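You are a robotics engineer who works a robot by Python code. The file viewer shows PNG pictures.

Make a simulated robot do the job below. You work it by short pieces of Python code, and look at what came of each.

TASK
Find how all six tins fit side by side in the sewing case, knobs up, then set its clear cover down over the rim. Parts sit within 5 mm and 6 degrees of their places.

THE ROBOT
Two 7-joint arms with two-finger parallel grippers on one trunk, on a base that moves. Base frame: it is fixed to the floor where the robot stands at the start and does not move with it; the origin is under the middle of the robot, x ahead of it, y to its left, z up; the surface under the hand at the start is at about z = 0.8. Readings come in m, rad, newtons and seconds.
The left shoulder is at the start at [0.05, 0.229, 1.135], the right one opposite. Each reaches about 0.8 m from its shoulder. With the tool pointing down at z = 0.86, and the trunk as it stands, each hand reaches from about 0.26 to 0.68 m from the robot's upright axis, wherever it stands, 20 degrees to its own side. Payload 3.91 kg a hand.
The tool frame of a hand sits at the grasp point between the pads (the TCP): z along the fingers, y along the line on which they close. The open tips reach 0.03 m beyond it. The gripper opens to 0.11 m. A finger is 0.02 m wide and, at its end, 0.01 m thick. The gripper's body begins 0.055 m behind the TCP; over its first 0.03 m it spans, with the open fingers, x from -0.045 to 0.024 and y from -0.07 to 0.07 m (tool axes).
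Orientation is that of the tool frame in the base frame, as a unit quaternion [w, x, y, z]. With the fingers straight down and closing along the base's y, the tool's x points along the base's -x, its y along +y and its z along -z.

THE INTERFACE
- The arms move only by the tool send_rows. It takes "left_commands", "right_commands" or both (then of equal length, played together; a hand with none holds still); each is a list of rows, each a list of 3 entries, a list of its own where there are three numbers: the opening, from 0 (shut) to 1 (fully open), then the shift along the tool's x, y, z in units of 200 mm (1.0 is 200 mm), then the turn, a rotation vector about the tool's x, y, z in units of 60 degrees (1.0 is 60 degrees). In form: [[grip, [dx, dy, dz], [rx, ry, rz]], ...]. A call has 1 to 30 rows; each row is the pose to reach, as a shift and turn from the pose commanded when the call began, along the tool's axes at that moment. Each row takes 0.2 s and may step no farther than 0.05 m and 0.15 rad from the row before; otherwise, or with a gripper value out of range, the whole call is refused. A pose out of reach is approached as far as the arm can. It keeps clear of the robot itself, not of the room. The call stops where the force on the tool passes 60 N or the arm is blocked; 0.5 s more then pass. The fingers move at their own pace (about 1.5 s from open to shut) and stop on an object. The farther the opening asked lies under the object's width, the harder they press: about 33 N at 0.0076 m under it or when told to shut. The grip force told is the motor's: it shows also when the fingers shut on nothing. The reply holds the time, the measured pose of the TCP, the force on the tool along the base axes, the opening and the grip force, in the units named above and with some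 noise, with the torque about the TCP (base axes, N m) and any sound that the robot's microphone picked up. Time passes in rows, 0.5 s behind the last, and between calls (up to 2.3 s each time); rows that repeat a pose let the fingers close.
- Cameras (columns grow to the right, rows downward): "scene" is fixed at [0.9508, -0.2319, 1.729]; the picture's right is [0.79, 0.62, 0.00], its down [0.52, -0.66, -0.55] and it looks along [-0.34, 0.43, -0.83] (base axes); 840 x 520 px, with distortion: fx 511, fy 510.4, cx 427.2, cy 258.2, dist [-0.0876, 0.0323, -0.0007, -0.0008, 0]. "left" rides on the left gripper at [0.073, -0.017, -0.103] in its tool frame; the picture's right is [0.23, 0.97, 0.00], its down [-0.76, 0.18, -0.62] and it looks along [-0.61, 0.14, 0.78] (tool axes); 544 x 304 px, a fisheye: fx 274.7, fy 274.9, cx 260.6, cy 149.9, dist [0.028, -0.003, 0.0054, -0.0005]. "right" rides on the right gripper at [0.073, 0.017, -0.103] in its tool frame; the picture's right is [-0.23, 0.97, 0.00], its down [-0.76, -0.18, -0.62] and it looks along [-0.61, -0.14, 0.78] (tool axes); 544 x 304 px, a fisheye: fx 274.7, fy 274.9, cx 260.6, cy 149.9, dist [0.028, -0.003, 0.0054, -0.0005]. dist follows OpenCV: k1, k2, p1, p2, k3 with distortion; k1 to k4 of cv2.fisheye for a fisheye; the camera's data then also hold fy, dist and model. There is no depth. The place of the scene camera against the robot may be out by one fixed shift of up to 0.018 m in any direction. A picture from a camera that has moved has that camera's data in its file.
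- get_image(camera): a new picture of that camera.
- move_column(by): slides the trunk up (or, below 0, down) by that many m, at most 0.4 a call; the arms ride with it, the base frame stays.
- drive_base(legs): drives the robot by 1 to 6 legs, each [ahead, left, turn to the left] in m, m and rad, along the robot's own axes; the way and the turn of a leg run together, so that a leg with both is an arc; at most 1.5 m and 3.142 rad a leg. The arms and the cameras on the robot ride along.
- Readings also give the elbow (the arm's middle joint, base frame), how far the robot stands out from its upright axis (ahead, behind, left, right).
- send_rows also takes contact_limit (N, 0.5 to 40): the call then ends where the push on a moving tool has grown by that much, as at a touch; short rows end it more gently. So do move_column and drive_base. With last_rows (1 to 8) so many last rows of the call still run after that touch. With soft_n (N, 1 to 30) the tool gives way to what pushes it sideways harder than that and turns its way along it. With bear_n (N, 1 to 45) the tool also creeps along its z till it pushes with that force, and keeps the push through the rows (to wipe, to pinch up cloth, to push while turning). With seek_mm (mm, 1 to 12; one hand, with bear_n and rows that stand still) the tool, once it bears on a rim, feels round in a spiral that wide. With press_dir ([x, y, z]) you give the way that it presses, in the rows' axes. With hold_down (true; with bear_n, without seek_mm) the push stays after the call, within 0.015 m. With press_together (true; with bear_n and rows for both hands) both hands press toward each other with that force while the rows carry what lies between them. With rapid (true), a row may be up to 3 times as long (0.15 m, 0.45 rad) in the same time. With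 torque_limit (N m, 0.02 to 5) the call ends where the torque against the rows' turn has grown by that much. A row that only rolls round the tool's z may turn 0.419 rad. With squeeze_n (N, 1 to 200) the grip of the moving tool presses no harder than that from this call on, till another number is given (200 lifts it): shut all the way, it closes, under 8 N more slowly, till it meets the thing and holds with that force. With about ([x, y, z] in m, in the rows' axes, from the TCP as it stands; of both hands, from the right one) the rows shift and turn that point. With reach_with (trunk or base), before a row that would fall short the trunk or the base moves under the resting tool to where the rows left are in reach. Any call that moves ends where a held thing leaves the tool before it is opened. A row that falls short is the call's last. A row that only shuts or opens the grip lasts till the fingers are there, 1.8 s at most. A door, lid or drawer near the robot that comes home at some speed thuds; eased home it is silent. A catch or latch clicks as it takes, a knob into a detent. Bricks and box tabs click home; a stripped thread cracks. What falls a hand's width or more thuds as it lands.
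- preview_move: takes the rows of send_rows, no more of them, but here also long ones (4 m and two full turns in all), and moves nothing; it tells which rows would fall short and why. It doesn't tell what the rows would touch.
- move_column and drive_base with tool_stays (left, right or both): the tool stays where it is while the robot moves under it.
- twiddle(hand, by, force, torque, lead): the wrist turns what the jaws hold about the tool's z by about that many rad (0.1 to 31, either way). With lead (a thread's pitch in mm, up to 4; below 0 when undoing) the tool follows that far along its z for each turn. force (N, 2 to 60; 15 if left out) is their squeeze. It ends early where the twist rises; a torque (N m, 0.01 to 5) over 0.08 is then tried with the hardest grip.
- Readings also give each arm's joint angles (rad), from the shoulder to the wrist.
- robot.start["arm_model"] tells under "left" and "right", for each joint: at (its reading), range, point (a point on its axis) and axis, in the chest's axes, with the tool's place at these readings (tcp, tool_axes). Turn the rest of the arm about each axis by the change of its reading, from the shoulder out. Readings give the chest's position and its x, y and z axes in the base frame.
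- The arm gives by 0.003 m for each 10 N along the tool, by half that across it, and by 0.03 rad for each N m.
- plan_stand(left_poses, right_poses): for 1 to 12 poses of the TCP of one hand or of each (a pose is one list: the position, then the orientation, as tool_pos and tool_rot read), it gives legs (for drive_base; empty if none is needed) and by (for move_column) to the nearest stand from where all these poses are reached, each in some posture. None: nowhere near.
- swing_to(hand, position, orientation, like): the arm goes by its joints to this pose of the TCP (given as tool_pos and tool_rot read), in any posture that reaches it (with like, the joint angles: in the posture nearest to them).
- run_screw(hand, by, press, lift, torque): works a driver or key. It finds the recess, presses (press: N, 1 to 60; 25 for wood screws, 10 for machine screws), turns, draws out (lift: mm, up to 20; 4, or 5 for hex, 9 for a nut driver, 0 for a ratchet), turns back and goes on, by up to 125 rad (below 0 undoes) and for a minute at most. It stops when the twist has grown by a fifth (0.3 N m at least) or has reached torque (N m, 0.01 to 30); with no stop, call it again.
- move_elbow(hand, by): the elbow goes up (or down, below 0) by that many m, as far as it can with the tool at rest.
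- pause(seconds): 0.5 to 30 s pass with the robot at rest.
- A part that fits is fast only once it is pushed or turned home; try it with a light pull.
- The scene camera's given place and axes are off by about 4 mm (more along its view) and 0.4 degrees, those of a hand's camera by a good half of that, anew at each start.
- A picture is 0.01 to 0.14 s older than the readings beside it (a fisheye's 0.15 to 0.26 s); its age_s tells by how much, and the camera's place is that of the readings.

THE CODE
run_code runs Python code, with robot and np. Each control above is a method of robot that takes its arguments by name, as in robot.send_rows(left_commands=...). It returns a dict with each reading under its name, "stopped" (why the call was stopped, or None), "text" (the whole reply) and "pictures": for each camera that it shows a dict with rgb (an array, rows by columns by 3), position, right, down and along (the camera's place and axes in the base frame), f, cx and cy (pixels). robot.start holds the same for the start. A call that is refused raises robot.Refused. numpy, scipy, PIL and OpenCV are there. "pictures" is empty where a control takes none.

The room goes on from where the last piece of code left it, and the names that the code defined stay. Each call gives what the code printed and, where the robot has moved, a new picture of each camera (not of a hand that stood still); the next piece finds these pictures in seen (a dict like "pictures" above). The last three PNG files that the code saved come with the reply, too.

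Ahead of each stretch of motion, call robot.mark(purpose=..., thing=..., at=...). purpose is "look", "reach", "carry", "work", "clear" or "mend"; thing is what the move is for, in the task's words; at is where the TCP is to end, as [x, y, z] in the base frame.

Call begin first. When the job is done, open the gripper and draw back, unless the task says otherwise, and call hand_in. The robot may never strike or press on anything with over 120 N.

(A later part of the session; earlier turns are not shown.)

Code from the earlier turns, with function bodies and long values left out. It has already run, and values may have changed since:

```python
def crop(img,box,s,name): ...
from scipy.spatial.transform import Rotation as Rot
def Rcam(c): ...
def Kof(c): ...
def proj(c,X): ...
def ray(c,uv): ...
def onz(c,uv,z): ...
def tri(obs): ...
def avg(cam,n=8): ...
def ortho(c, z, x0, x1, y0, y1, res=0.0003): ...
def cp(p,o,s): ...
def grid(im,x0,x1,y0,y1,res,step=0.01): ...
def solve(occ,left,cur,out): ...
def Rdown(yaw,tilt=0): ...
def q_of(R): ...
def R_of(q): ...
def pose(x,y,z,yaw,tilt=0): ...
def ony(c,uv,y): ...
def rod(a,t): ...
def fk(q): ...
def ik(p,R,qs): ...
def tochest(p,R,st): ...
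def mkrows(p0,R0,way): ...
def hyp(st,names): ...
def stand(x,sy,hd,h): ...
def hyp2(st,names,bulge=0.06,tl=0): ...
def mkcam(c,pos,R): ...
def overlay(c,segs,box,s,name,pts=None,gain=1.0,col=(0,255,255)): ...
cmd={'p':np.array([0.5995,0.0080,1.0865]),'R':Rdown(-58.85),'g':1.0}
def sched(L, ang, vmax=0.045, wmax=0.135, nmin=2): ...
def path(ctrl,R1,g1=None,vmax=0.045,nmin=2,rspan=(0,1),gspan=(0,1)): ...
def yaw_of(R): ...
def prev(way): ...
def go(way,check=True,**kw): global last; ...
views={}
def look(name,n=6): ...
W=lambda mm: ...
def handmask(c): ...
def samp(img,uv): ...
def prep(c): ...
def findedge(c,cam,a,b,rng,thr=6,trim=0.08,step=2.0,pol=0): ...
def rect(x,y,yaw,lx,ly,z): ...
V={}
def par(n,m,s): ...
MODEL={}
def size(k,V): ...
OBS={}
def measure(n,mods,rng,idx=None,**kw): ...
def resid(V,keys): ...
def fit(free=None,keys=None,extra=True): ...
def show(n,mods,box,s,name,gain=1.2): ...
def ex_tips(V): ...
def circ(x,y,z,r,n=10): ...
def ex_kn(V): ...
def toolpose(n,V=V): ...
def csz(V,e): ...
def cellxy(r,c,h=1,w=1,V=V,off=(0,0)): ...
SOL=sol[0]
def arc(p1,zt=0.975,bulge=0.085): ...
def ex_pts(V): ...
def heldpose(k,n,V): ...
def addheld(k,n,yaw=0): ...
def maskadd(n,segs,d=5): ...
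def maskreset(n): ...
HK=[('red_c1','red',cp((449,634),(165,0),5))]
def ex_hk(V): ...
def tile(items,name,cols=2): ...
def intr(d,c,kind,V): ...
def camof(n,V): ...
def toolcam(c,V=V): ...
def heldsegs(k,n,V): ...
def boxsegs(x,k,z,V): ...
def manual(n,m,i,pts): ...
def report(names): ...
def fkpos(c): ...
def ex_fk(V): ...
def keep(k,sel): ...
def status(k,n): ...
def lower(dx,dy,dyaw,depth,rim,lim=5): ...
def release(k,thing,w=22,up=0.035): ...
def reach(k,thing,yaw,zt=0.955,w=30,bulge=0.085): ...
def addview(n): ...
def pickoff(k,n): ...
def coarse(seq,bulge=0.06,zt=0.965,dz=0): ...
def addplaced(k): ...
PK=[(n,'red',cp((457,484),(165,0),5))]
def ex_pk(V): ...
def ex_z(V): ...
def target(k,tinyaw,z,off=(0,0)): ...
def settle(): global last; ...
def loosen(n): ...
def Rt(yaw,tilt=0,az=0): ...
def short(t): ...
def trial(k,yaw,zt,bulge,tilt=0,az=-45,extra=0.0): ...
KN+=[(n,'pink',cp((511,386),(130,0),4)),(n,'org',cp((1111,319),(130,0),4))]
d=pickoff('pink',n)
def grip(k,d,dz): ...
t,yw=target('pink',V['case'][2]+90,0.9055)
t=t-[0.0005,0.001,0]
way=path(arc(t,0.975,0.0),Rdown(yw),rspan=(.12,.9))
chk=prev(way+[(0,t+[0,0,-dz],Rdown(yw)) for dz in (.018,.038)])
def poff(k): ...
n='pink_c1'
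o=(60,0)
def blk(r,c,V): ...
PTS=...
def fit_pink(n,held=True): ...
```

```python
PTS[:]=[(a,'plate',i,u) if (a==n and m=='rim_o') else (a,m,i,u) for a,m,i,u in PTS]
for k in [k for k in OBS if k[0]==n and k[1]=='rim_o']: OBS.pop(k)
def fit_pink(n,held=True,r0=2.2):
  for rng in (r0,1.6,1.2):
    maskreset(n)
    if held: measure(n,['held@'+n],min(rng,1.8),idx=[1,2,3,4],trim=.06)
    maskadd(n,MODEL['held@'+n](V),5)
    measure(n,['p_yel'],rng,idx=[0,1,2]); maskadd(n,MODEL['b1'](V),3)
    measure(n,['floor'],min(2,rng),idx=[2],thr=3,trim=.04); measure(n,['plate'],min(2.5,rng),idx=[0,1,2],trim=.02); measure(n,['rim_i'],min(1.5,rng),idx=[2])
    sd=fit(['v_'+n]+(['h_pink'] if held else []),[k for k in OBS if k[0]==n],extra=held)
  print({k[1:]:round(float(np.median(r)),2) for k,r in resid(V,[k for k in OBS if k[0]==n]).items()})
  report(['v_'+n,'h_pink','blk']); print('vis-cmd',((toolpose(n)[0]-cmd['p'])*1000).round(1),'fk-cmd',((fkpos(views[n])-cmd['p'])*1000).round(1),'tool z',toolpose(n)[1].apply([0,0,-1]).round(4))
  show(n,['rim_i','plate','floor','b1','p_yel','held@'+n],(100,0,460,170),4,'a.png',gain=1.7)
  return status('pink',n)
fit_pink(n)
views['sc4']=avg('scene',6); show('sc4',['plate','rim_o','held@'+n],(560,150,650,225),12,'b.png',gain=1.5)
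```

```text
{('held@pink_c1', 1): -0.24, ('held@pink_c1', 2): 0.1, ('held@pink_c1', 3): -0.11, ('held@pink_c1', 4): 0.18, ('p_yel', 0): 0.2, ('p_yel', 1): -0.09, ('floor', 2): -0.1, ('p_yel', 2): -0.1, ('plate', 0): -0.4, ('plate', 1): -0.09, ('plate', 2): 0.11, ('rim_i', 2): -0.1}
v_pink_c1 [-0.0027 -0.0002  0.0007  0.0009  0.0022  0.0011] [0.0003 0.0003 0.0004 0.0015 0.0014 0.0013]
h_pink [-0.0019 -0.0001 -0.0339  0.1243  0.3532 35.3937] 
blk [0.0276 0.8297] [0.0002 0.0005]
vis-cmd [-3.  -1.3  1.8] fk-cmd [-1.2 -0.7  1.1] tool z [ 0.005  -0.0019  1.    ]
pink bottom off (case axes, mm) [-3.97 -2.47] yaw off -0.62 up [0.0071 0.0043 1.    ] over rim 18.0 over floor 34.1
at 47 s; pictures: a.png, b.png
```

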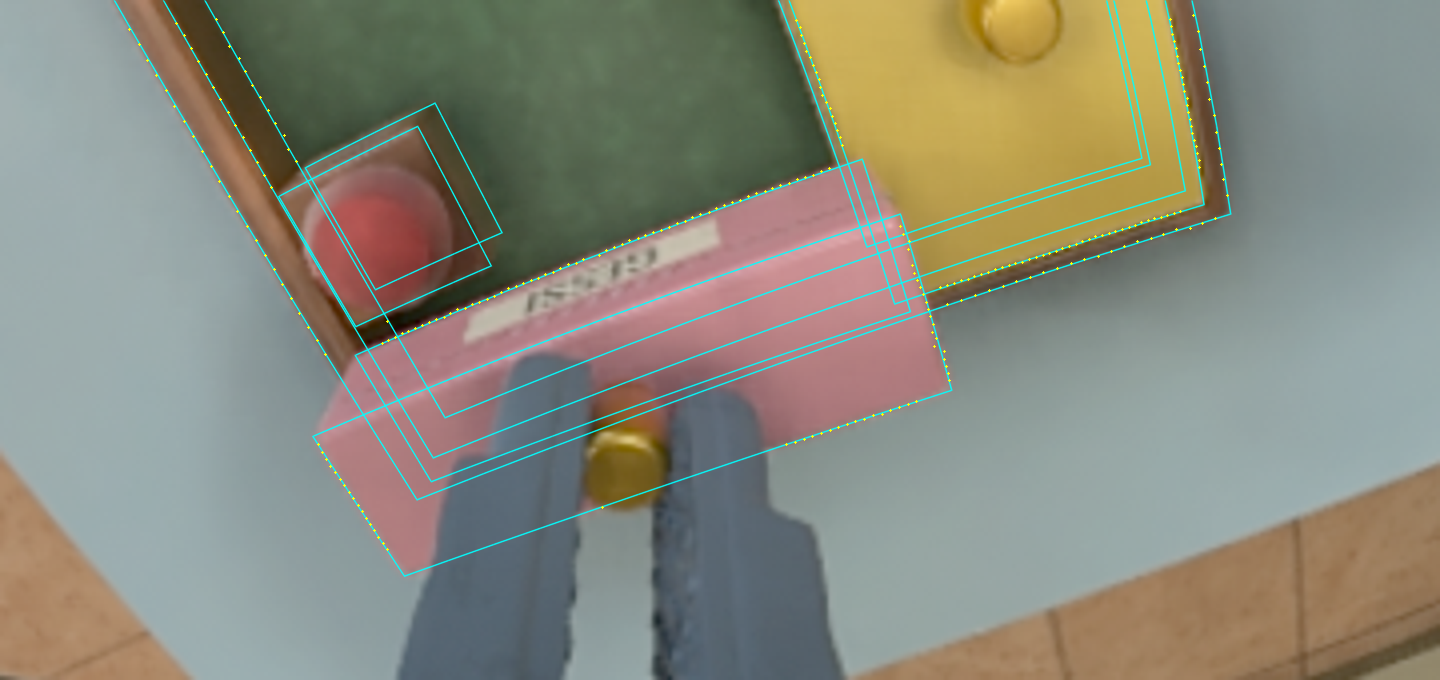

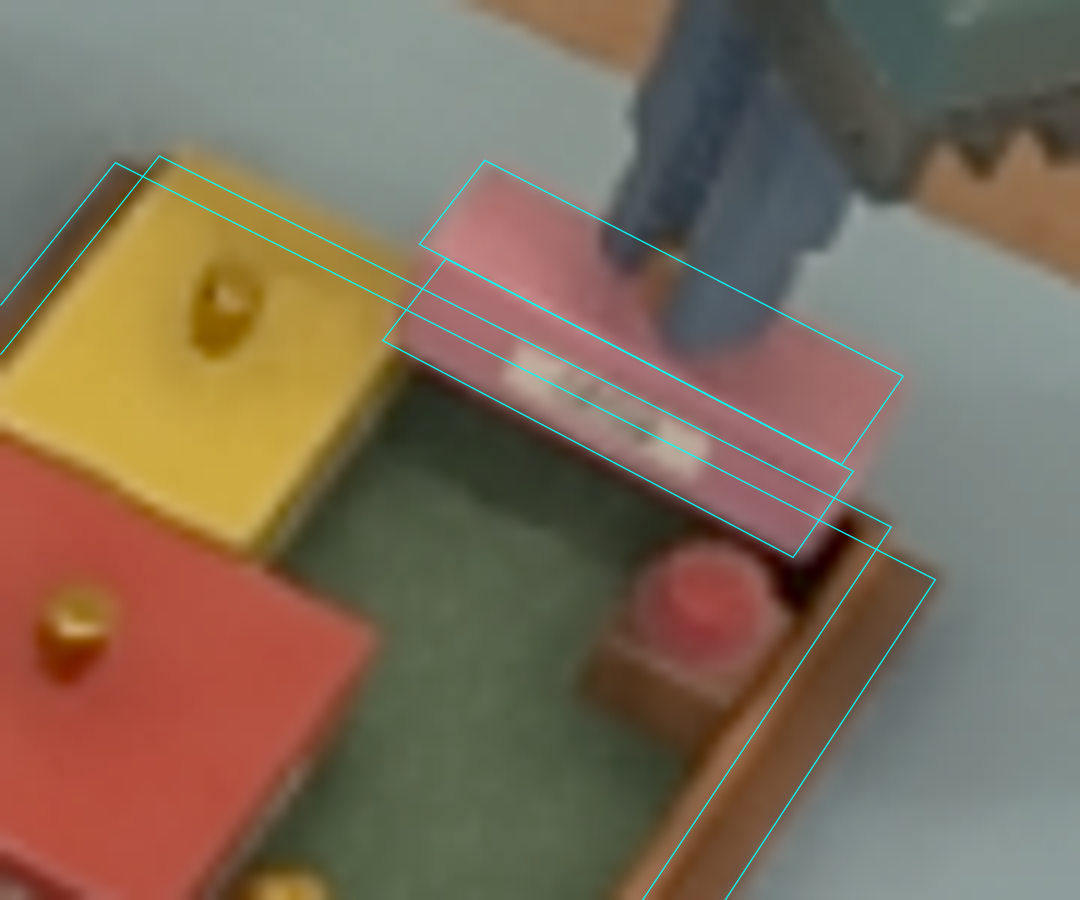

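```python
def nudge(dx,dy,dyaw,dz):
    p0=cmd['p'].copy(); R=Rot.from_euler('z',dyaw,degrees=True)*cmd['R']
    return go([(cmd['g'],p0+[dx,dy,dz*0.7],R),(cmd['g'],p0+[dx,dy,dz],R)])
def newview(n,k,like=None):
    look(n); addview(n); loosen(n); addheld(k,n)
    if like:
        pa=toolpose(like)[0]-views[like]['cmd'][0]+cmd['p']; V['v_'+n][:3]=0.5*(pa-toolpose(n)[0])
nudge(0.0030,0.0021,0.6,-0.0035)
n='pink_c2'; newview(n,'pink','pink_c1'); fit_pink(n,False,3)
```

```text
2 rows t 47.2 stopped None pos [0.8031, 0.6487, 0.9021] err mm [ 0.2 -0.2  0.1] rot err deg [-0.01  0.26 -0.34]
   F [0.3, -0.1, -0.7] T [0.0, 0.03, 0.03] w 0.0112 gf 32.7 q [1.33, 2.065, -1.682, 0.815, 1.878, -1.419, 0.721] chest [0.1222, 0.2265, 1.1038]
   > left joints allow a turn about the tool's z of: [3.665, -2.269]
{('p_yel', 0): 0.22, ('p_yel', 1): -0.0, ('p_yel', 2): -0.06, ('floor', 2): -0.14, ('plate', 0): -0.39, ('plate', 1): -0.05, ('plate', 2): 0.31, ('rim_i', 2): -0.14}
v_pink_c2 [-0.0008 -0.0008 -0.0008  0.      0.0015  0.0007] 
h_pink [-0.0019 -0.0001 -0.0339  0.1243  0.3532 35.3937] 
blk [0.0276 0.8297] [0.0002 0.0005]
vis-cmd [-1.5 -0.9 -0.1] fk-cmd [ 0.9 -0.6  0.7] tool z [ 3.6e-03 -4.0e-04  1.0e+00]
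pink bottom off (case axes, mm) [ 0.66 -0.15] yaw off -0.24 up [0.0056 0.0058 1.    ] over rim 12.7 over floor 28.7
at 47 s; pictures: scene, left, a.png
```

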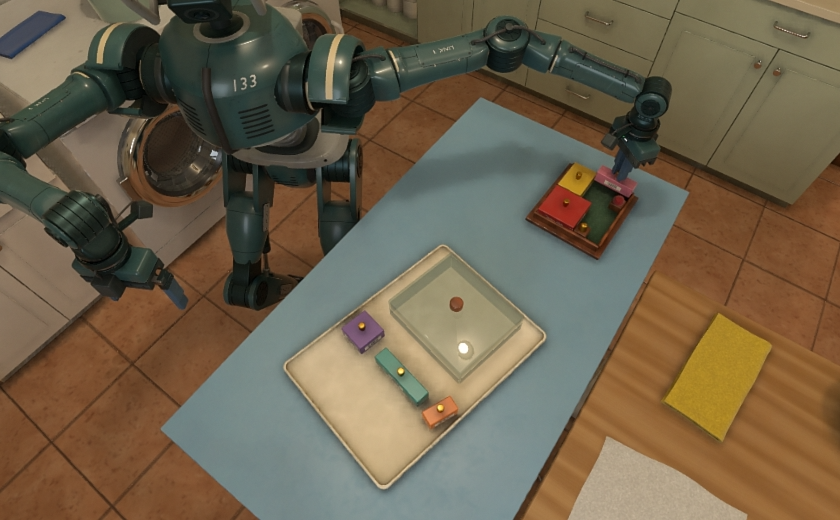

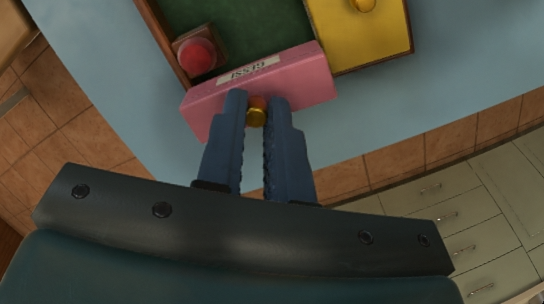

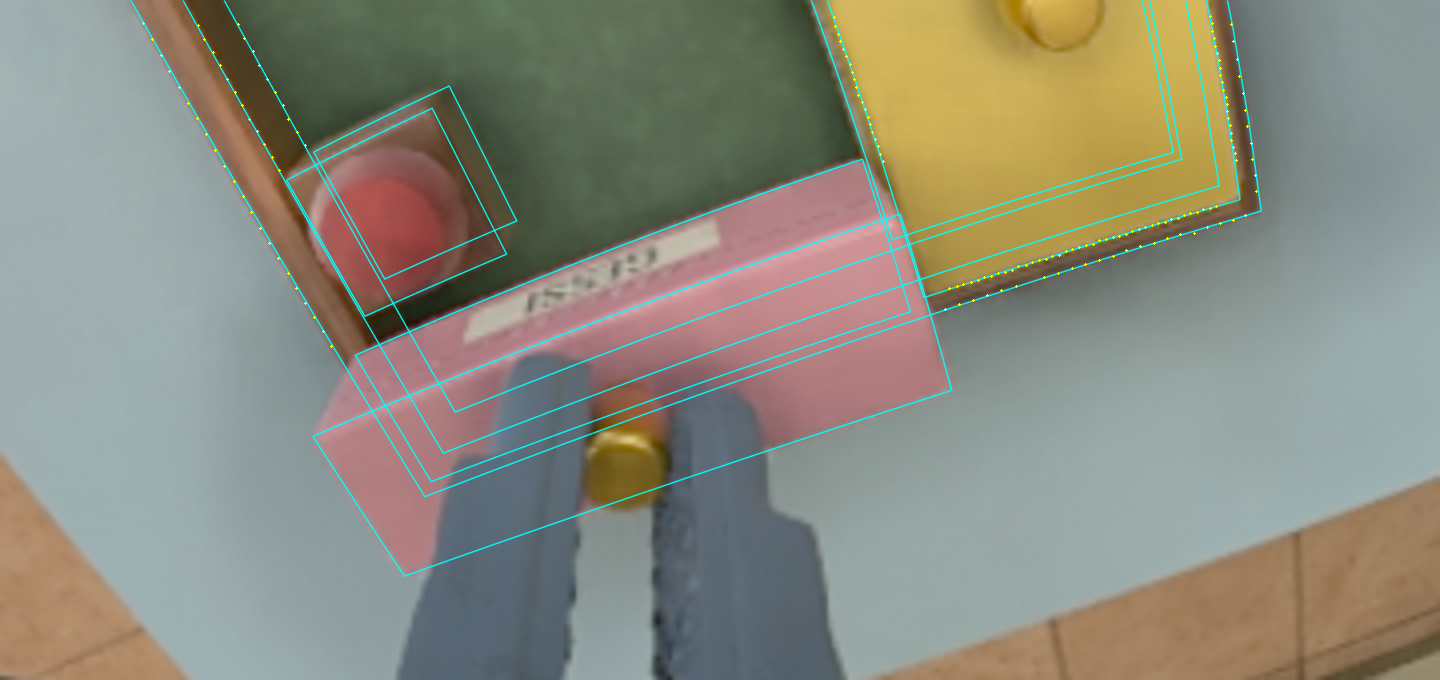

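```python
def lower(dx,dy,dyaw,depth,rim,lim=5):
    p0=cmd['p'].copy(); R=Rot.from_euler('z',dyaw,degrees=True)*cmd['R']
    zs=[max(0.0006,(rim-0.002)*0.7)]
    while zs[-1]<depth-1e-6: zs.append(min(depth,zs[-1]+(0.003 if zs[-1]<rim+0.012 else 0.0045)))
    return go([(cmd['g'],p0+[dx,dy,-z],R) for z in zs],contact_limit=lim)
r=lower(-0.0010,-0.0003,0.25,0.0275,0.0023)
n='pink_c3'; newview(n,'pink','pink_c2'); fit_pink(n,False,3)
```

```text
9 rows t 49.3 stopped stopped in row 8 (left hand): the force on the tool changed by as much as was asked; the commanded pose now lies on the row's line, as far along as the tool got pos [0.8025, 0.6489, 0.8897] err mm [ 0.6  0.3 15.2] rot err deg [-0.31  0.09 -0.18]
   F [-1.3, -2.2, -1.0] T [-0.15, 0.03, -0.01] w 0.0112 gf 33.3 q [1.37, 2.056, -1.737, 0.801, 1.887, -1.396, 0.717] chest [0.1223, 0.2263, 1.1038]
   > left joints allow a turn about the tool's z of: [3.665, -2.269]
   > stopped in row 8 (left hand): the force on the tool changed by as much as was asked; the commanded pose now lies on the row's line, as far along as the tool got
{('p_yel', 0): 0.46, ('p_yel', 1): 0.06, ('p_yel', 2): 0.04, ('floor', 2): -0.05, ('plate', 2): 0.2, ('rim_i', 2): -0.1, ('plate', 0): -0.65}
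v_pink_c3 [-0.0013 -0.0025 -0.0038 -0.0003  0.0014  0.0004] 
h_pink [-0.0019 -0.0001 -0.0339  0.1243  0.3532 35.3937] 
blk [0.0276 0.8297] [0.0002 0.0005]
vis-cmd [-0.3 -1.5 11.4] fk-cmd [ 1.6  0.6 14.4] tool z [0.002  0.0065 1.    ]
pink bottom off (case axes, mm) [ 0.99 -1.53] yaw off 0.13 up [0.004  0.0127 0.9999] over rim -3.3 over floor 12.8
at 49 s; pictures: scene, left, a.png
```

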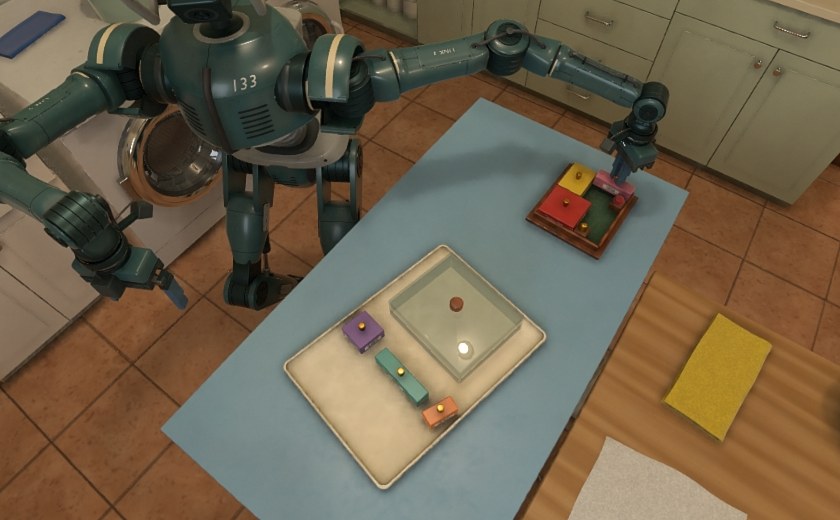

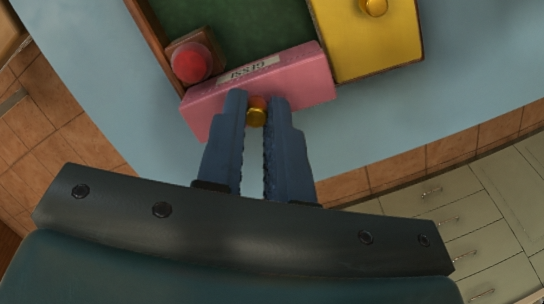

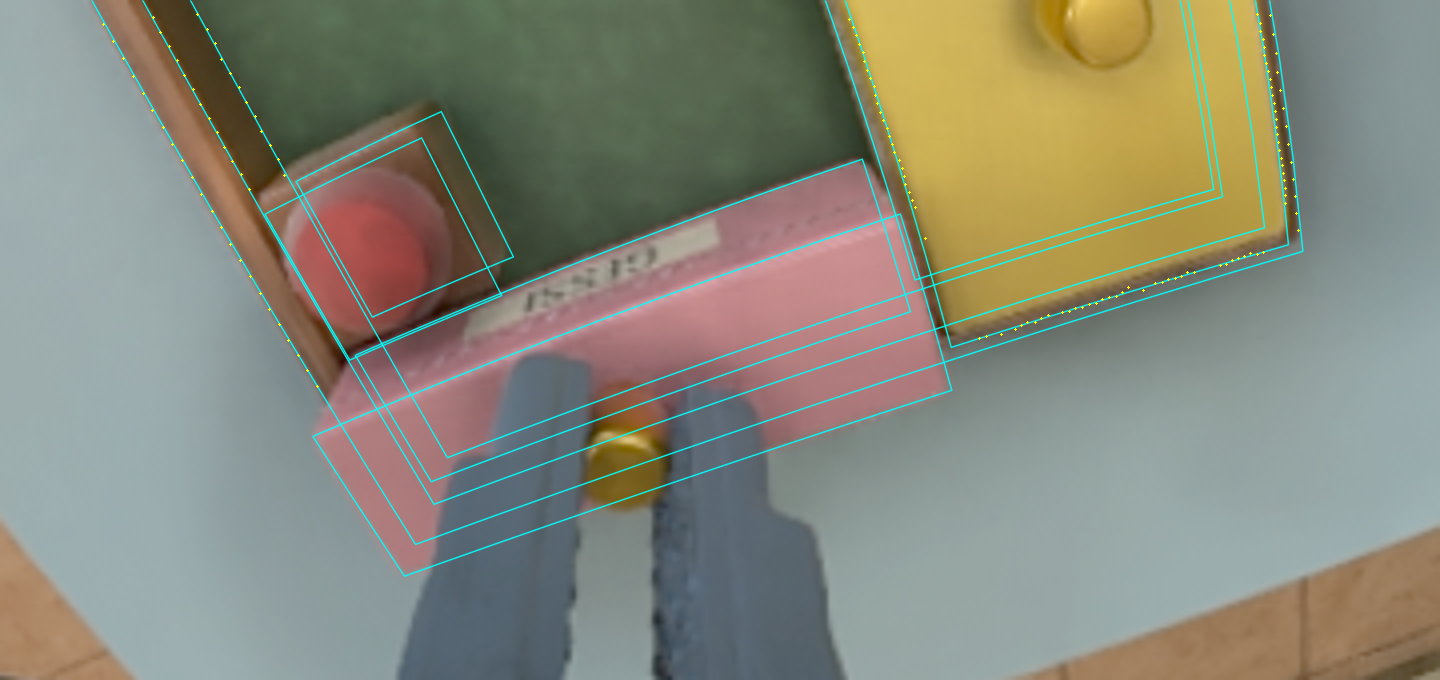

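```python
n='pink_c3'; V['v_'+n][:3]+=[0,0.002,0.0005]
for k in [k for k in OBS if k[0]==n]: OBS.pop(k)
h0=V['h_pink'].copy(); fit_pink(n,True,2)
overlay(views[n],[],(150,20,350,150),7,'b.png',gain=1.7)
views['sc4']=avg('scene',6); show('sc4',['plate','rim_o','held@'+n],(560,150,650,225),12,'c.png',gain=1.5)
```

```text
{('held@pink_c3', 1): -0.09, ('held@pink_c3', 2): 0.01, ('held@pink_c3', 3): -0.04, ('held@pink_c3', 4): 0.13, ('p_yel', 0): 0.43, ('p_yel', 1): -0.1, ('p_yel', 2): 0.08, ('floor', 2): -0.1, ('plate', 0): -0.58, ('plate', 1): 0.1, ('plate', 2): 0.21, ('rim_i', 2): -0.1}
v_pink_c3 [-0.0014 -0.0001 -0.0038 -0.0004  0.0014  0.0005] 
h_pink [-0.0021 -0.0002 -0.0337 -0.0463  0.422  35.1959] 
blk [0.0276 0.8297] [0.0002 0.0005]
vis-cmd [-0.3  0.9 11.5] fk-cmd [ 1.6  0.6 14.4] tool z [0.002  0.0066 1.    ]
pink bottom off (case axes, mm) [1.07 0.6 ] yaw off -0.07 up [0.001  0.0139 0.9999] over rim -3.0 over floor 13.0
at 49 s; pictures: a.png, b.png, c.png
```

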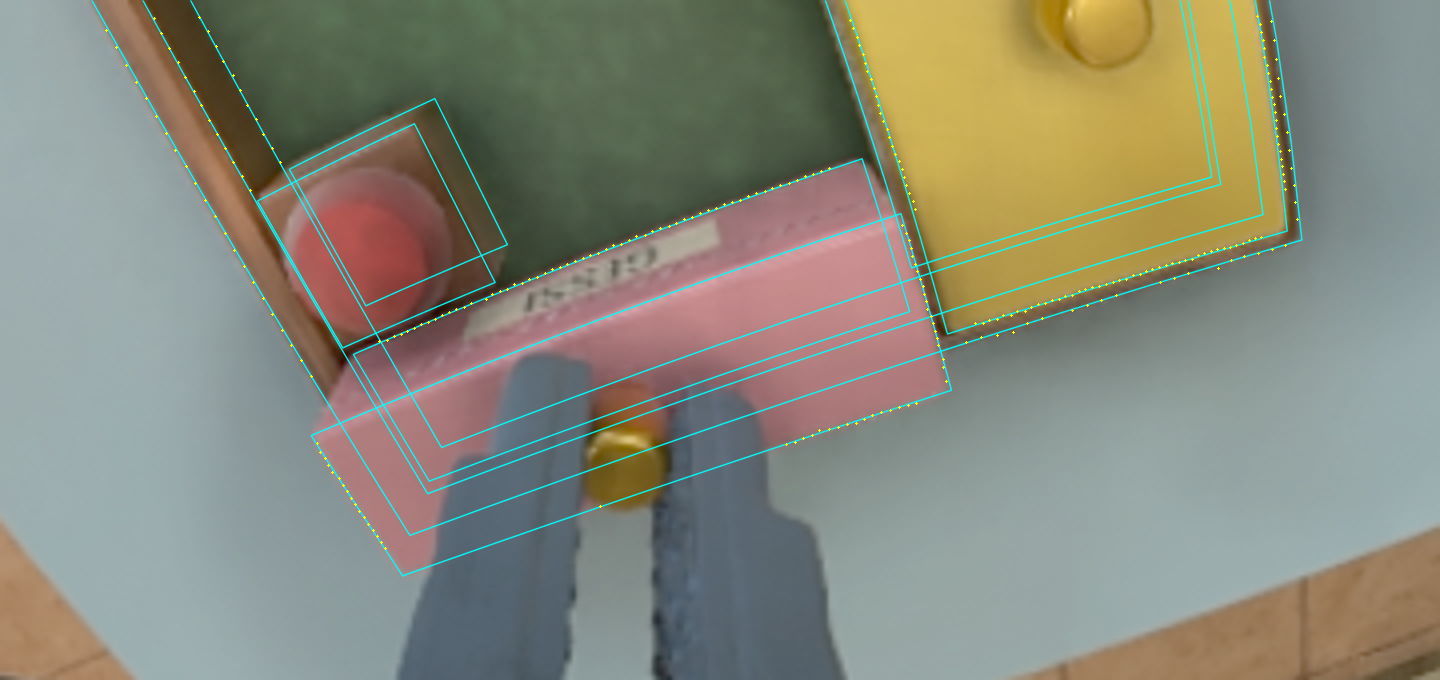

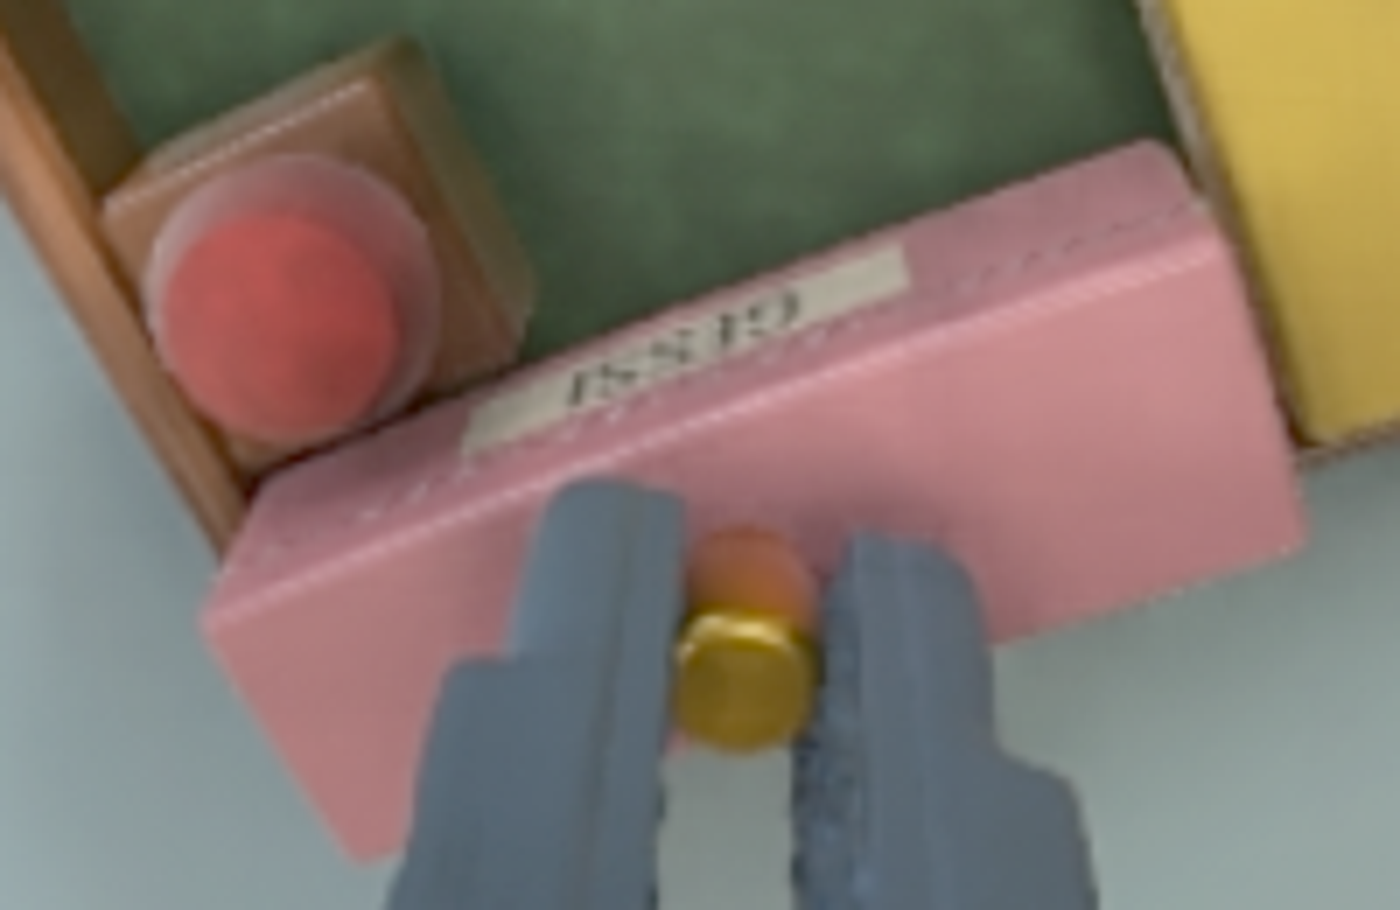

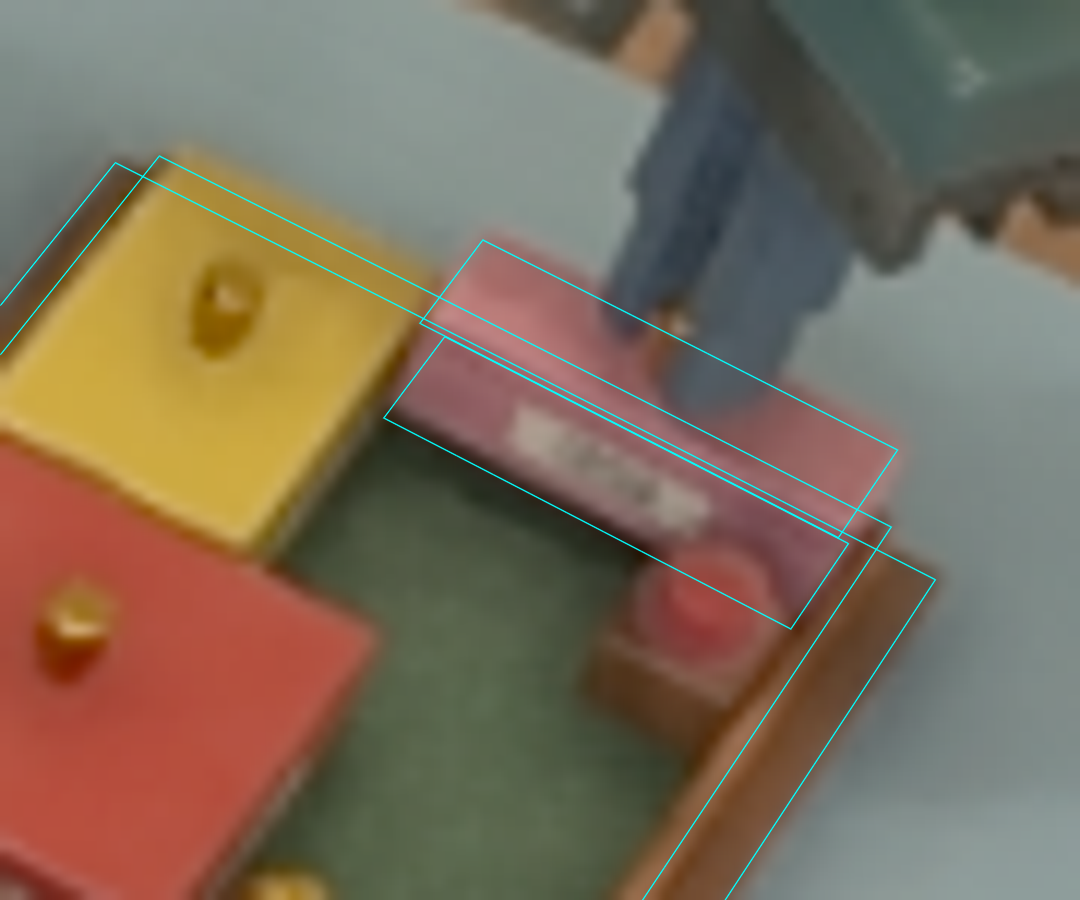

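```python
cmd['p'][2]=0.8885
p0=cmd['p'].copy()
r=go([(0,p0+[-0.0013,-0.0013,-z],cmd['R']) for z in (0.0,0.002,0.005,0.009,0.0125)],contact_limit=6)
n='pink_c4'; newview(n,'pink'); V['v_'+n][:3]=[-.001,-.0005,0]; fit_pink(n,False,2.5)
```

```text
5 rows t 50.6 stopped None pos [0.8012, 0.6485, 0.8767] err mm [0.6 1.2 0.7] rot err deg [-0.    0.   -0.18]
   F [-0.1, 0.2, -1.2] T [0.02, 0.0, 0.0] w 0.0112 gf 33.7 q [1.398, 2.059, -1.784, 0.819, 1.887, -1.365, 0.728] chest [0.1223, 0.2265, 1.1038]
   > left joints allow a turn about the tool's z of: [3.665, -2.269]
{('p_yel', 0): 0.3, ('p_yel', 1): 0.09, ('p_yel', 2): 0.04, ('floor', 2): -0.0, ('plate', 1): -1.1, ('plate', 2): 0.29, ('rim_i', 2): -0.19, ('plate', 0): -0.41}
v_pink_c4 [-0.0014  0.0003 -0.0006  0.0001  0.0016  0.0007] 
h_pink [-0.0021 -0.0002 -0.0337 -0.0463  0.422  35.1959] 
blk [0.0276 0.8297] [0.0002 0.0005]
vis-cmd [-0.7  1.6 -0.3] fk-cmd [ 1.1  1.2 -0. ] tool z [1.6e-03 3.0e-04 1.0e+00]
pink bottom off (case axes, mm) [-0.52  0.47] yaw off 0.08 up [6.0e-04 7.6e-03 1.0e+00] over rim -13.3 over floor 2.7
at 51 s; pictures: scene, left, a.png
```

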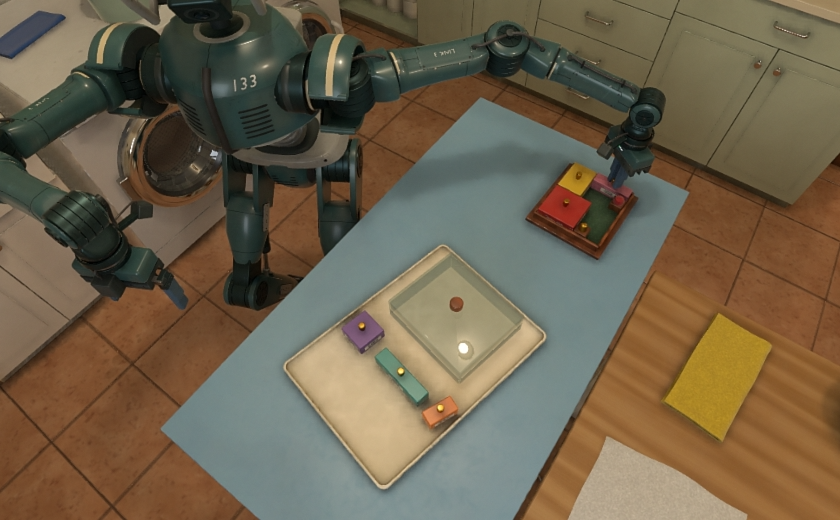

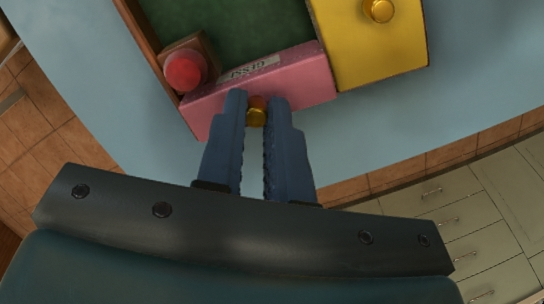

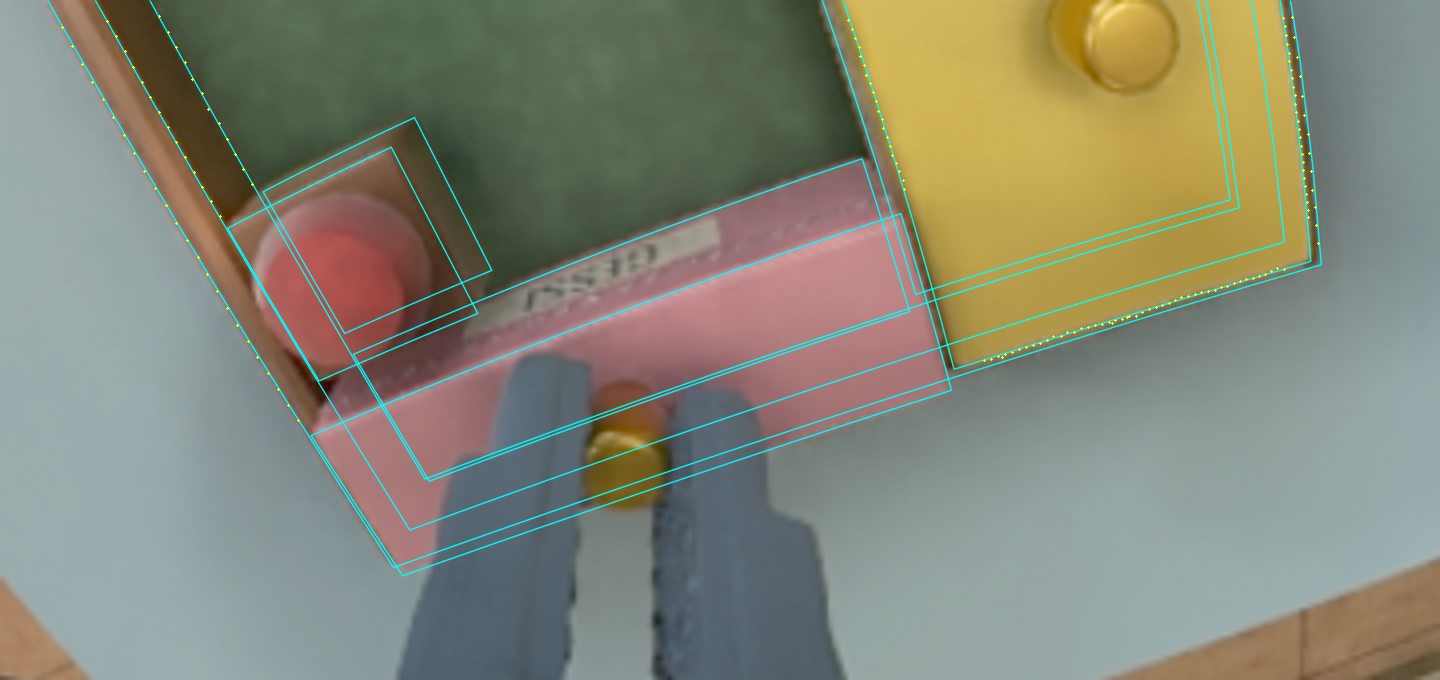

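```python
r=go([(0,cmd['p']+[0.0002,0,-0.0019],cmd['R'])],contact_limit=8)
release('pink','pink tin')
for zt in (0.945,0.955): print(zt,trial('teal',-98.8,zt,0.04,extra=0.005))
if trial('teal',-98.8,0.955,0.04,extra=0.005)[1]=='ok':
    reach('teal','teal tin',-98.8,zt=0.955,bulge=0.04)
    n='teal_h'; loosen(n); show(n,['pur','teal','org'],(90,0,470,210),4,'a.png')
```

```text
1 rows t 51.1 stopped None pos [0.8002, 0.6498, 0.8754] err mm [-0.6  2.5  1.3] rot err deg [-0.26 -0.01 -0.18]
   F [0.1, -1.9, 1.7] T [-0.06, -0.04, -0.03] w 0.0112 gf 33.0 q [1.403, 2.059, -1.791, 0.819, 1.888, -1.361, 0.726] chest [0.1222, 0.2263, 1.1039]
   > left joints allow a turn about the tool's z of: [3.665, -2.269]
4 rows t 52.6 stopped None pos [0.801, 0.6498, 0.9086] err mm [ 0.2  2.5 -0.5] rot err deg [-0.26 -0.01 -0.18]
   F [0.6, 0.2, 0.3] T [0.01, 0.02, -0.03] w 0.0225 gf 0.1 q [1.321, 2.079, -1.656, 0.827, 1.871, -1.433, 0.731] chest [0.1222, 0.2264, 1.1038]
   > left joints allow a turn about the tool's z of: [3.665, -2.269]
0.945 (27, 'ok')
0.955 (27, 'ok')
25 rows t 58.0 stopped None pos [0.7049, 0.0049, 0.8956] err mm [-0.6  3.2  0.6] rot err deg [-0.17 -0.15 -0.12]
   F [0.4, 0.1, 0.0] T [0.01, -0.01, 0.01] w 0.0286 gf 0.2 q [1.199, 1.054, -1.103, 1.529, 1.379, -1.698, -0.278] chest [0.1221, 0.2264, 1.1036]
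   > left joints allow a turn about the tool's z of: [2.618, -3.316]
at 58 s; pictures: scene, left, a.png
```

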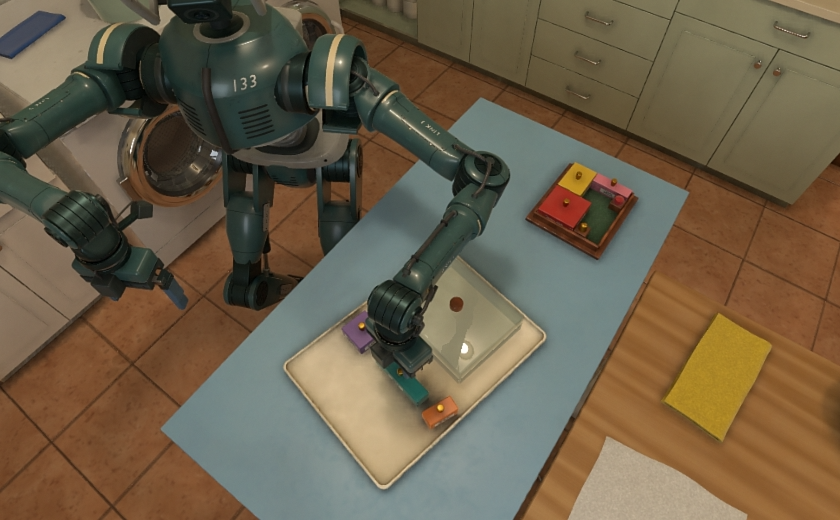

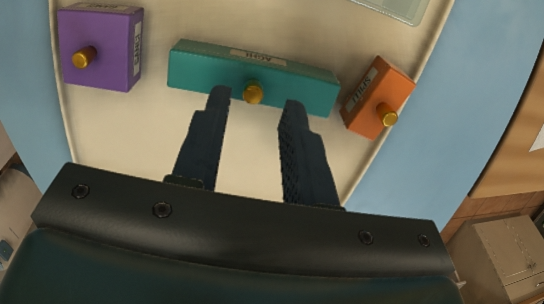

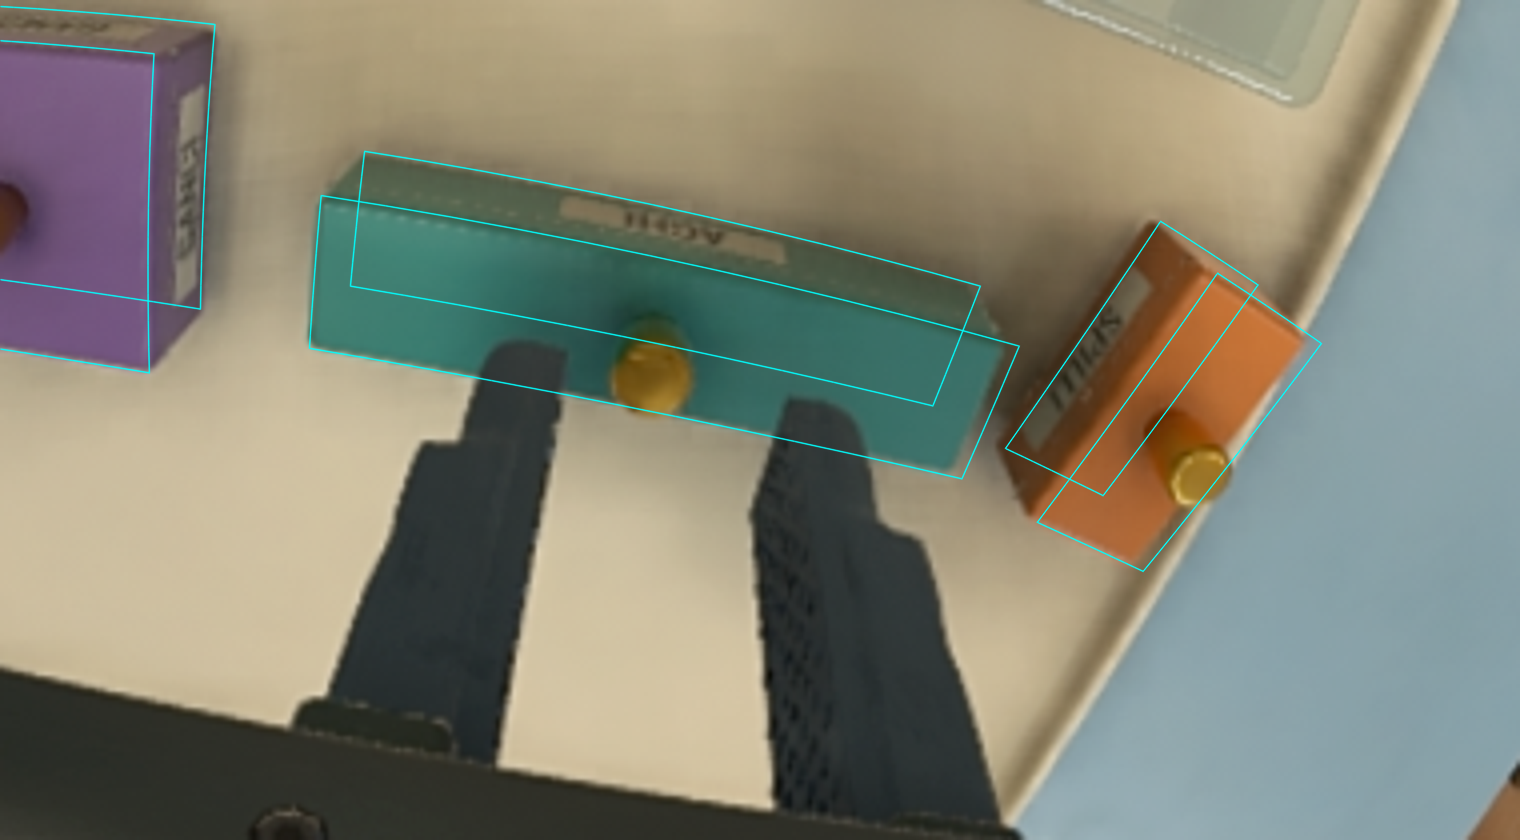

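```python
KN+=[(n,'teal',cp((650,378),(90,0),4)),(n,'org',cp((1201,476),(90,0),4))]
sd=fit(['v_'+n],[])
for rng in (1.8,1.2):
    measure(n,['teal'],rng,idx=[0,2,3,5]); measure(n,['pur'],rng,idx=[0,3,6]); measure(n,['org'],rng,idx=[2,3,4])
    sd=fit(['v_'+n],[k for k in OBS if k[0]==n])
report(['v_'+n]); d=pickoff('teal',n)
assert np.hypot(*d[:2])<0.005
grip('teal',d,-0.0315)
n='teal_g'; addheld('teal',n,yaw=90); V['h_teal'][:]=[0,0,-.032,0,0,90]
for rng in (3,1.8,1.2):
    measure(n,['held@'+n],rng,idx=[0,2,3]+([5] if rng<2 else []),trim=.06); keep((n,'held@'+n,5),lambda t:abs(t-.5)>.2); sd=fit(['h_teal'],[k for k in OBS if k[0]==n],extra=False)
report(['h_teal']); show(n,['held@'+n],(140,20,380,180),5,'b.png',gain=1.3)
```

```text
v_teal_h [ 0.0015  0.0005  0.0023  0.0005 -0.0008 -0.0014] [0.0003 0.0003 0.0002 0.0014 0.0012 0.0009]
move by [ -1.7  -2.4 -34.4] tool yaw -98.82 vis-cmd [1.7 2.4 4. ] fk-cmd [1.3 3.2 1.1]
4 rows t 59.4 stopped None pos [0.7034, 0.0017, 0.8657] err mm [-0.4  2.5  2.2] rot err deg [-0.17 -0.15 -0.12]
   F [0.0, 0.7, -0.3] T [0.0, -0.02, 0.01] w 0.0114 gf 33.2 q [1.143, 1.04, -1.119, 1.518, 1.351, -1.632, -0.274] chest [0.1222, 0.2264, 1.1036]
   > left joints allow a turn about the tool's z of: [2.618, -3.316]
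h_teal [-0.0009 -0.0001 -0.0324  0.1533  0.2179 89.9661] [0.0002 0.0001 0.0002 0.3473 0.3193 0.1976]
at 59 s; pictures: scene, left, b.png
```

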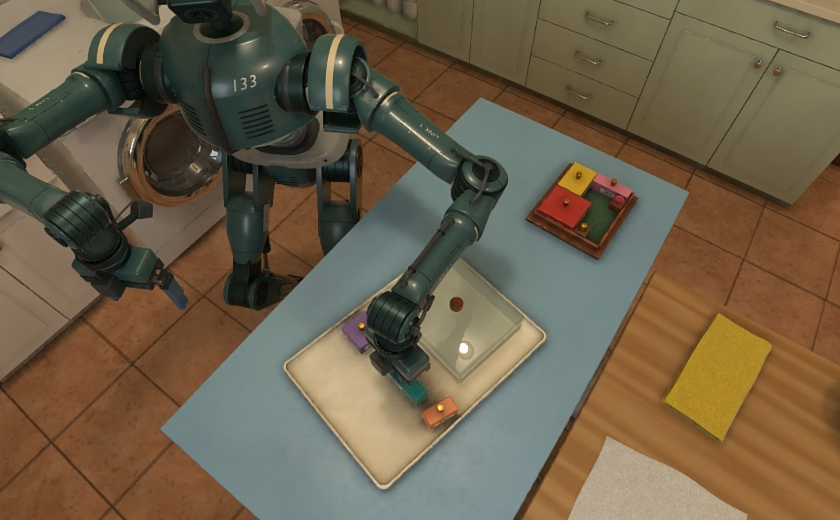

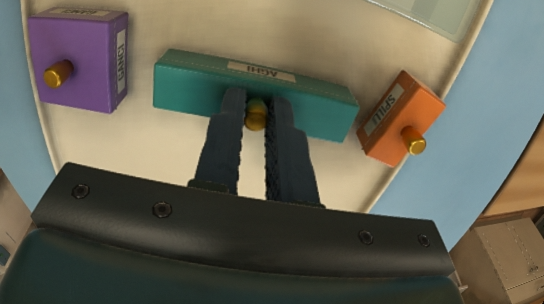

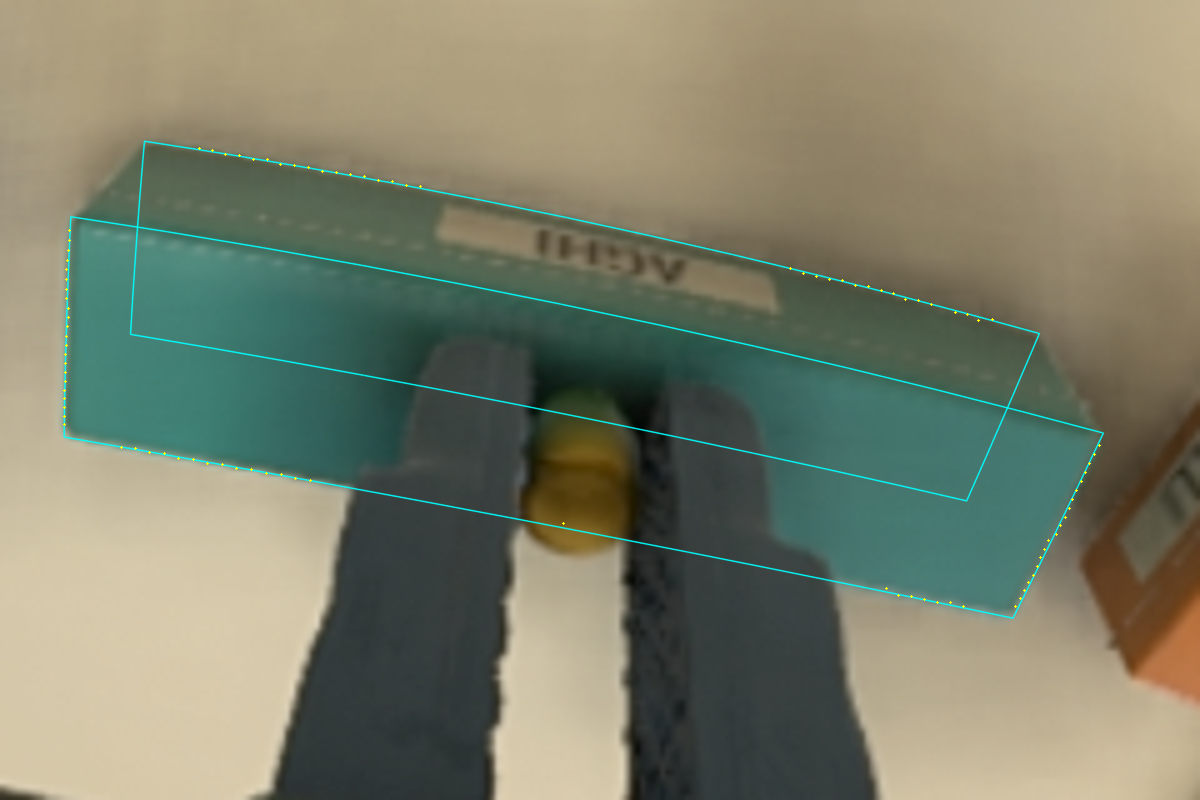

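```python
def arc2(p1,zt=0.975,bulge=0.085):
    c=arc(p1,zt,bulge); return c[:-1]+[np.array(p1)+[0,0,0.012],np.array(p1)]
def carry(k,thing,tinyaw,z,bias,bulge,zt=0.975):
    t,yw=target(k,tinyaw,z); t=t+np.r_[bias,0]; print(t,yw)
    way=path(arc2(t+[0,0,0.001],zt,bulge),Rdown(yw),rspan=(.12,.88)); way.append((0.,t,Rdown(yw)))
    chk=prev(way+[(0,t+[0,0,-dz],Rdown(yw)) for dz in (.018,z-0.866)]); print(len(way),chk)
    assert chk.startswith('every')
    robot.mark(purpose='carry',thing=thing,at=[float(t[0]),float(t[1]),0.872])
    go(way); newview(k+'_c1',k)
addplaced('pink'); V['p_pink'][:2]=cellxy(*SOL['pink'],off=(-.0004,.0006))
carry('teal','teal tin',V['case'][2]+90,0.898,(0.0005,-0.001),0.02)
n='teal_c1'
show(n,['rim_i','plate','floor','b1','b2','p_pink','p_red','held@'+n],(110,0,470,170),4,'a.png',gain=1.7)
overlay(views[n],[],(110,0,470,170),4,'b.png',gain=1.7)
```

```text
[0.83356821 0.54133361 0.898     ] 1.570737594544596
21 every row is in reach
21 rows t 63.8 stopped None pos [0.8329, 0.543, 0.8962] err mm [-0.7  1.7 -1.8] rot err deg [ 0.11  0.23 -0.2 ]
   F [0.0, 0.3, -1.5] T [0.0, 0.02, 0.02] w 0.0114 gf 32.9 q [1.271, 2.0, -1.585, 1.058, 1.822, -1.388, 0.084] chest [0.1211, 0.2274, 1.1027]
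   > left joints allow a turn about the tool's z of: [2.967, -2.967]
at 64 s; pictures: scene, left, a.png, b.png
```

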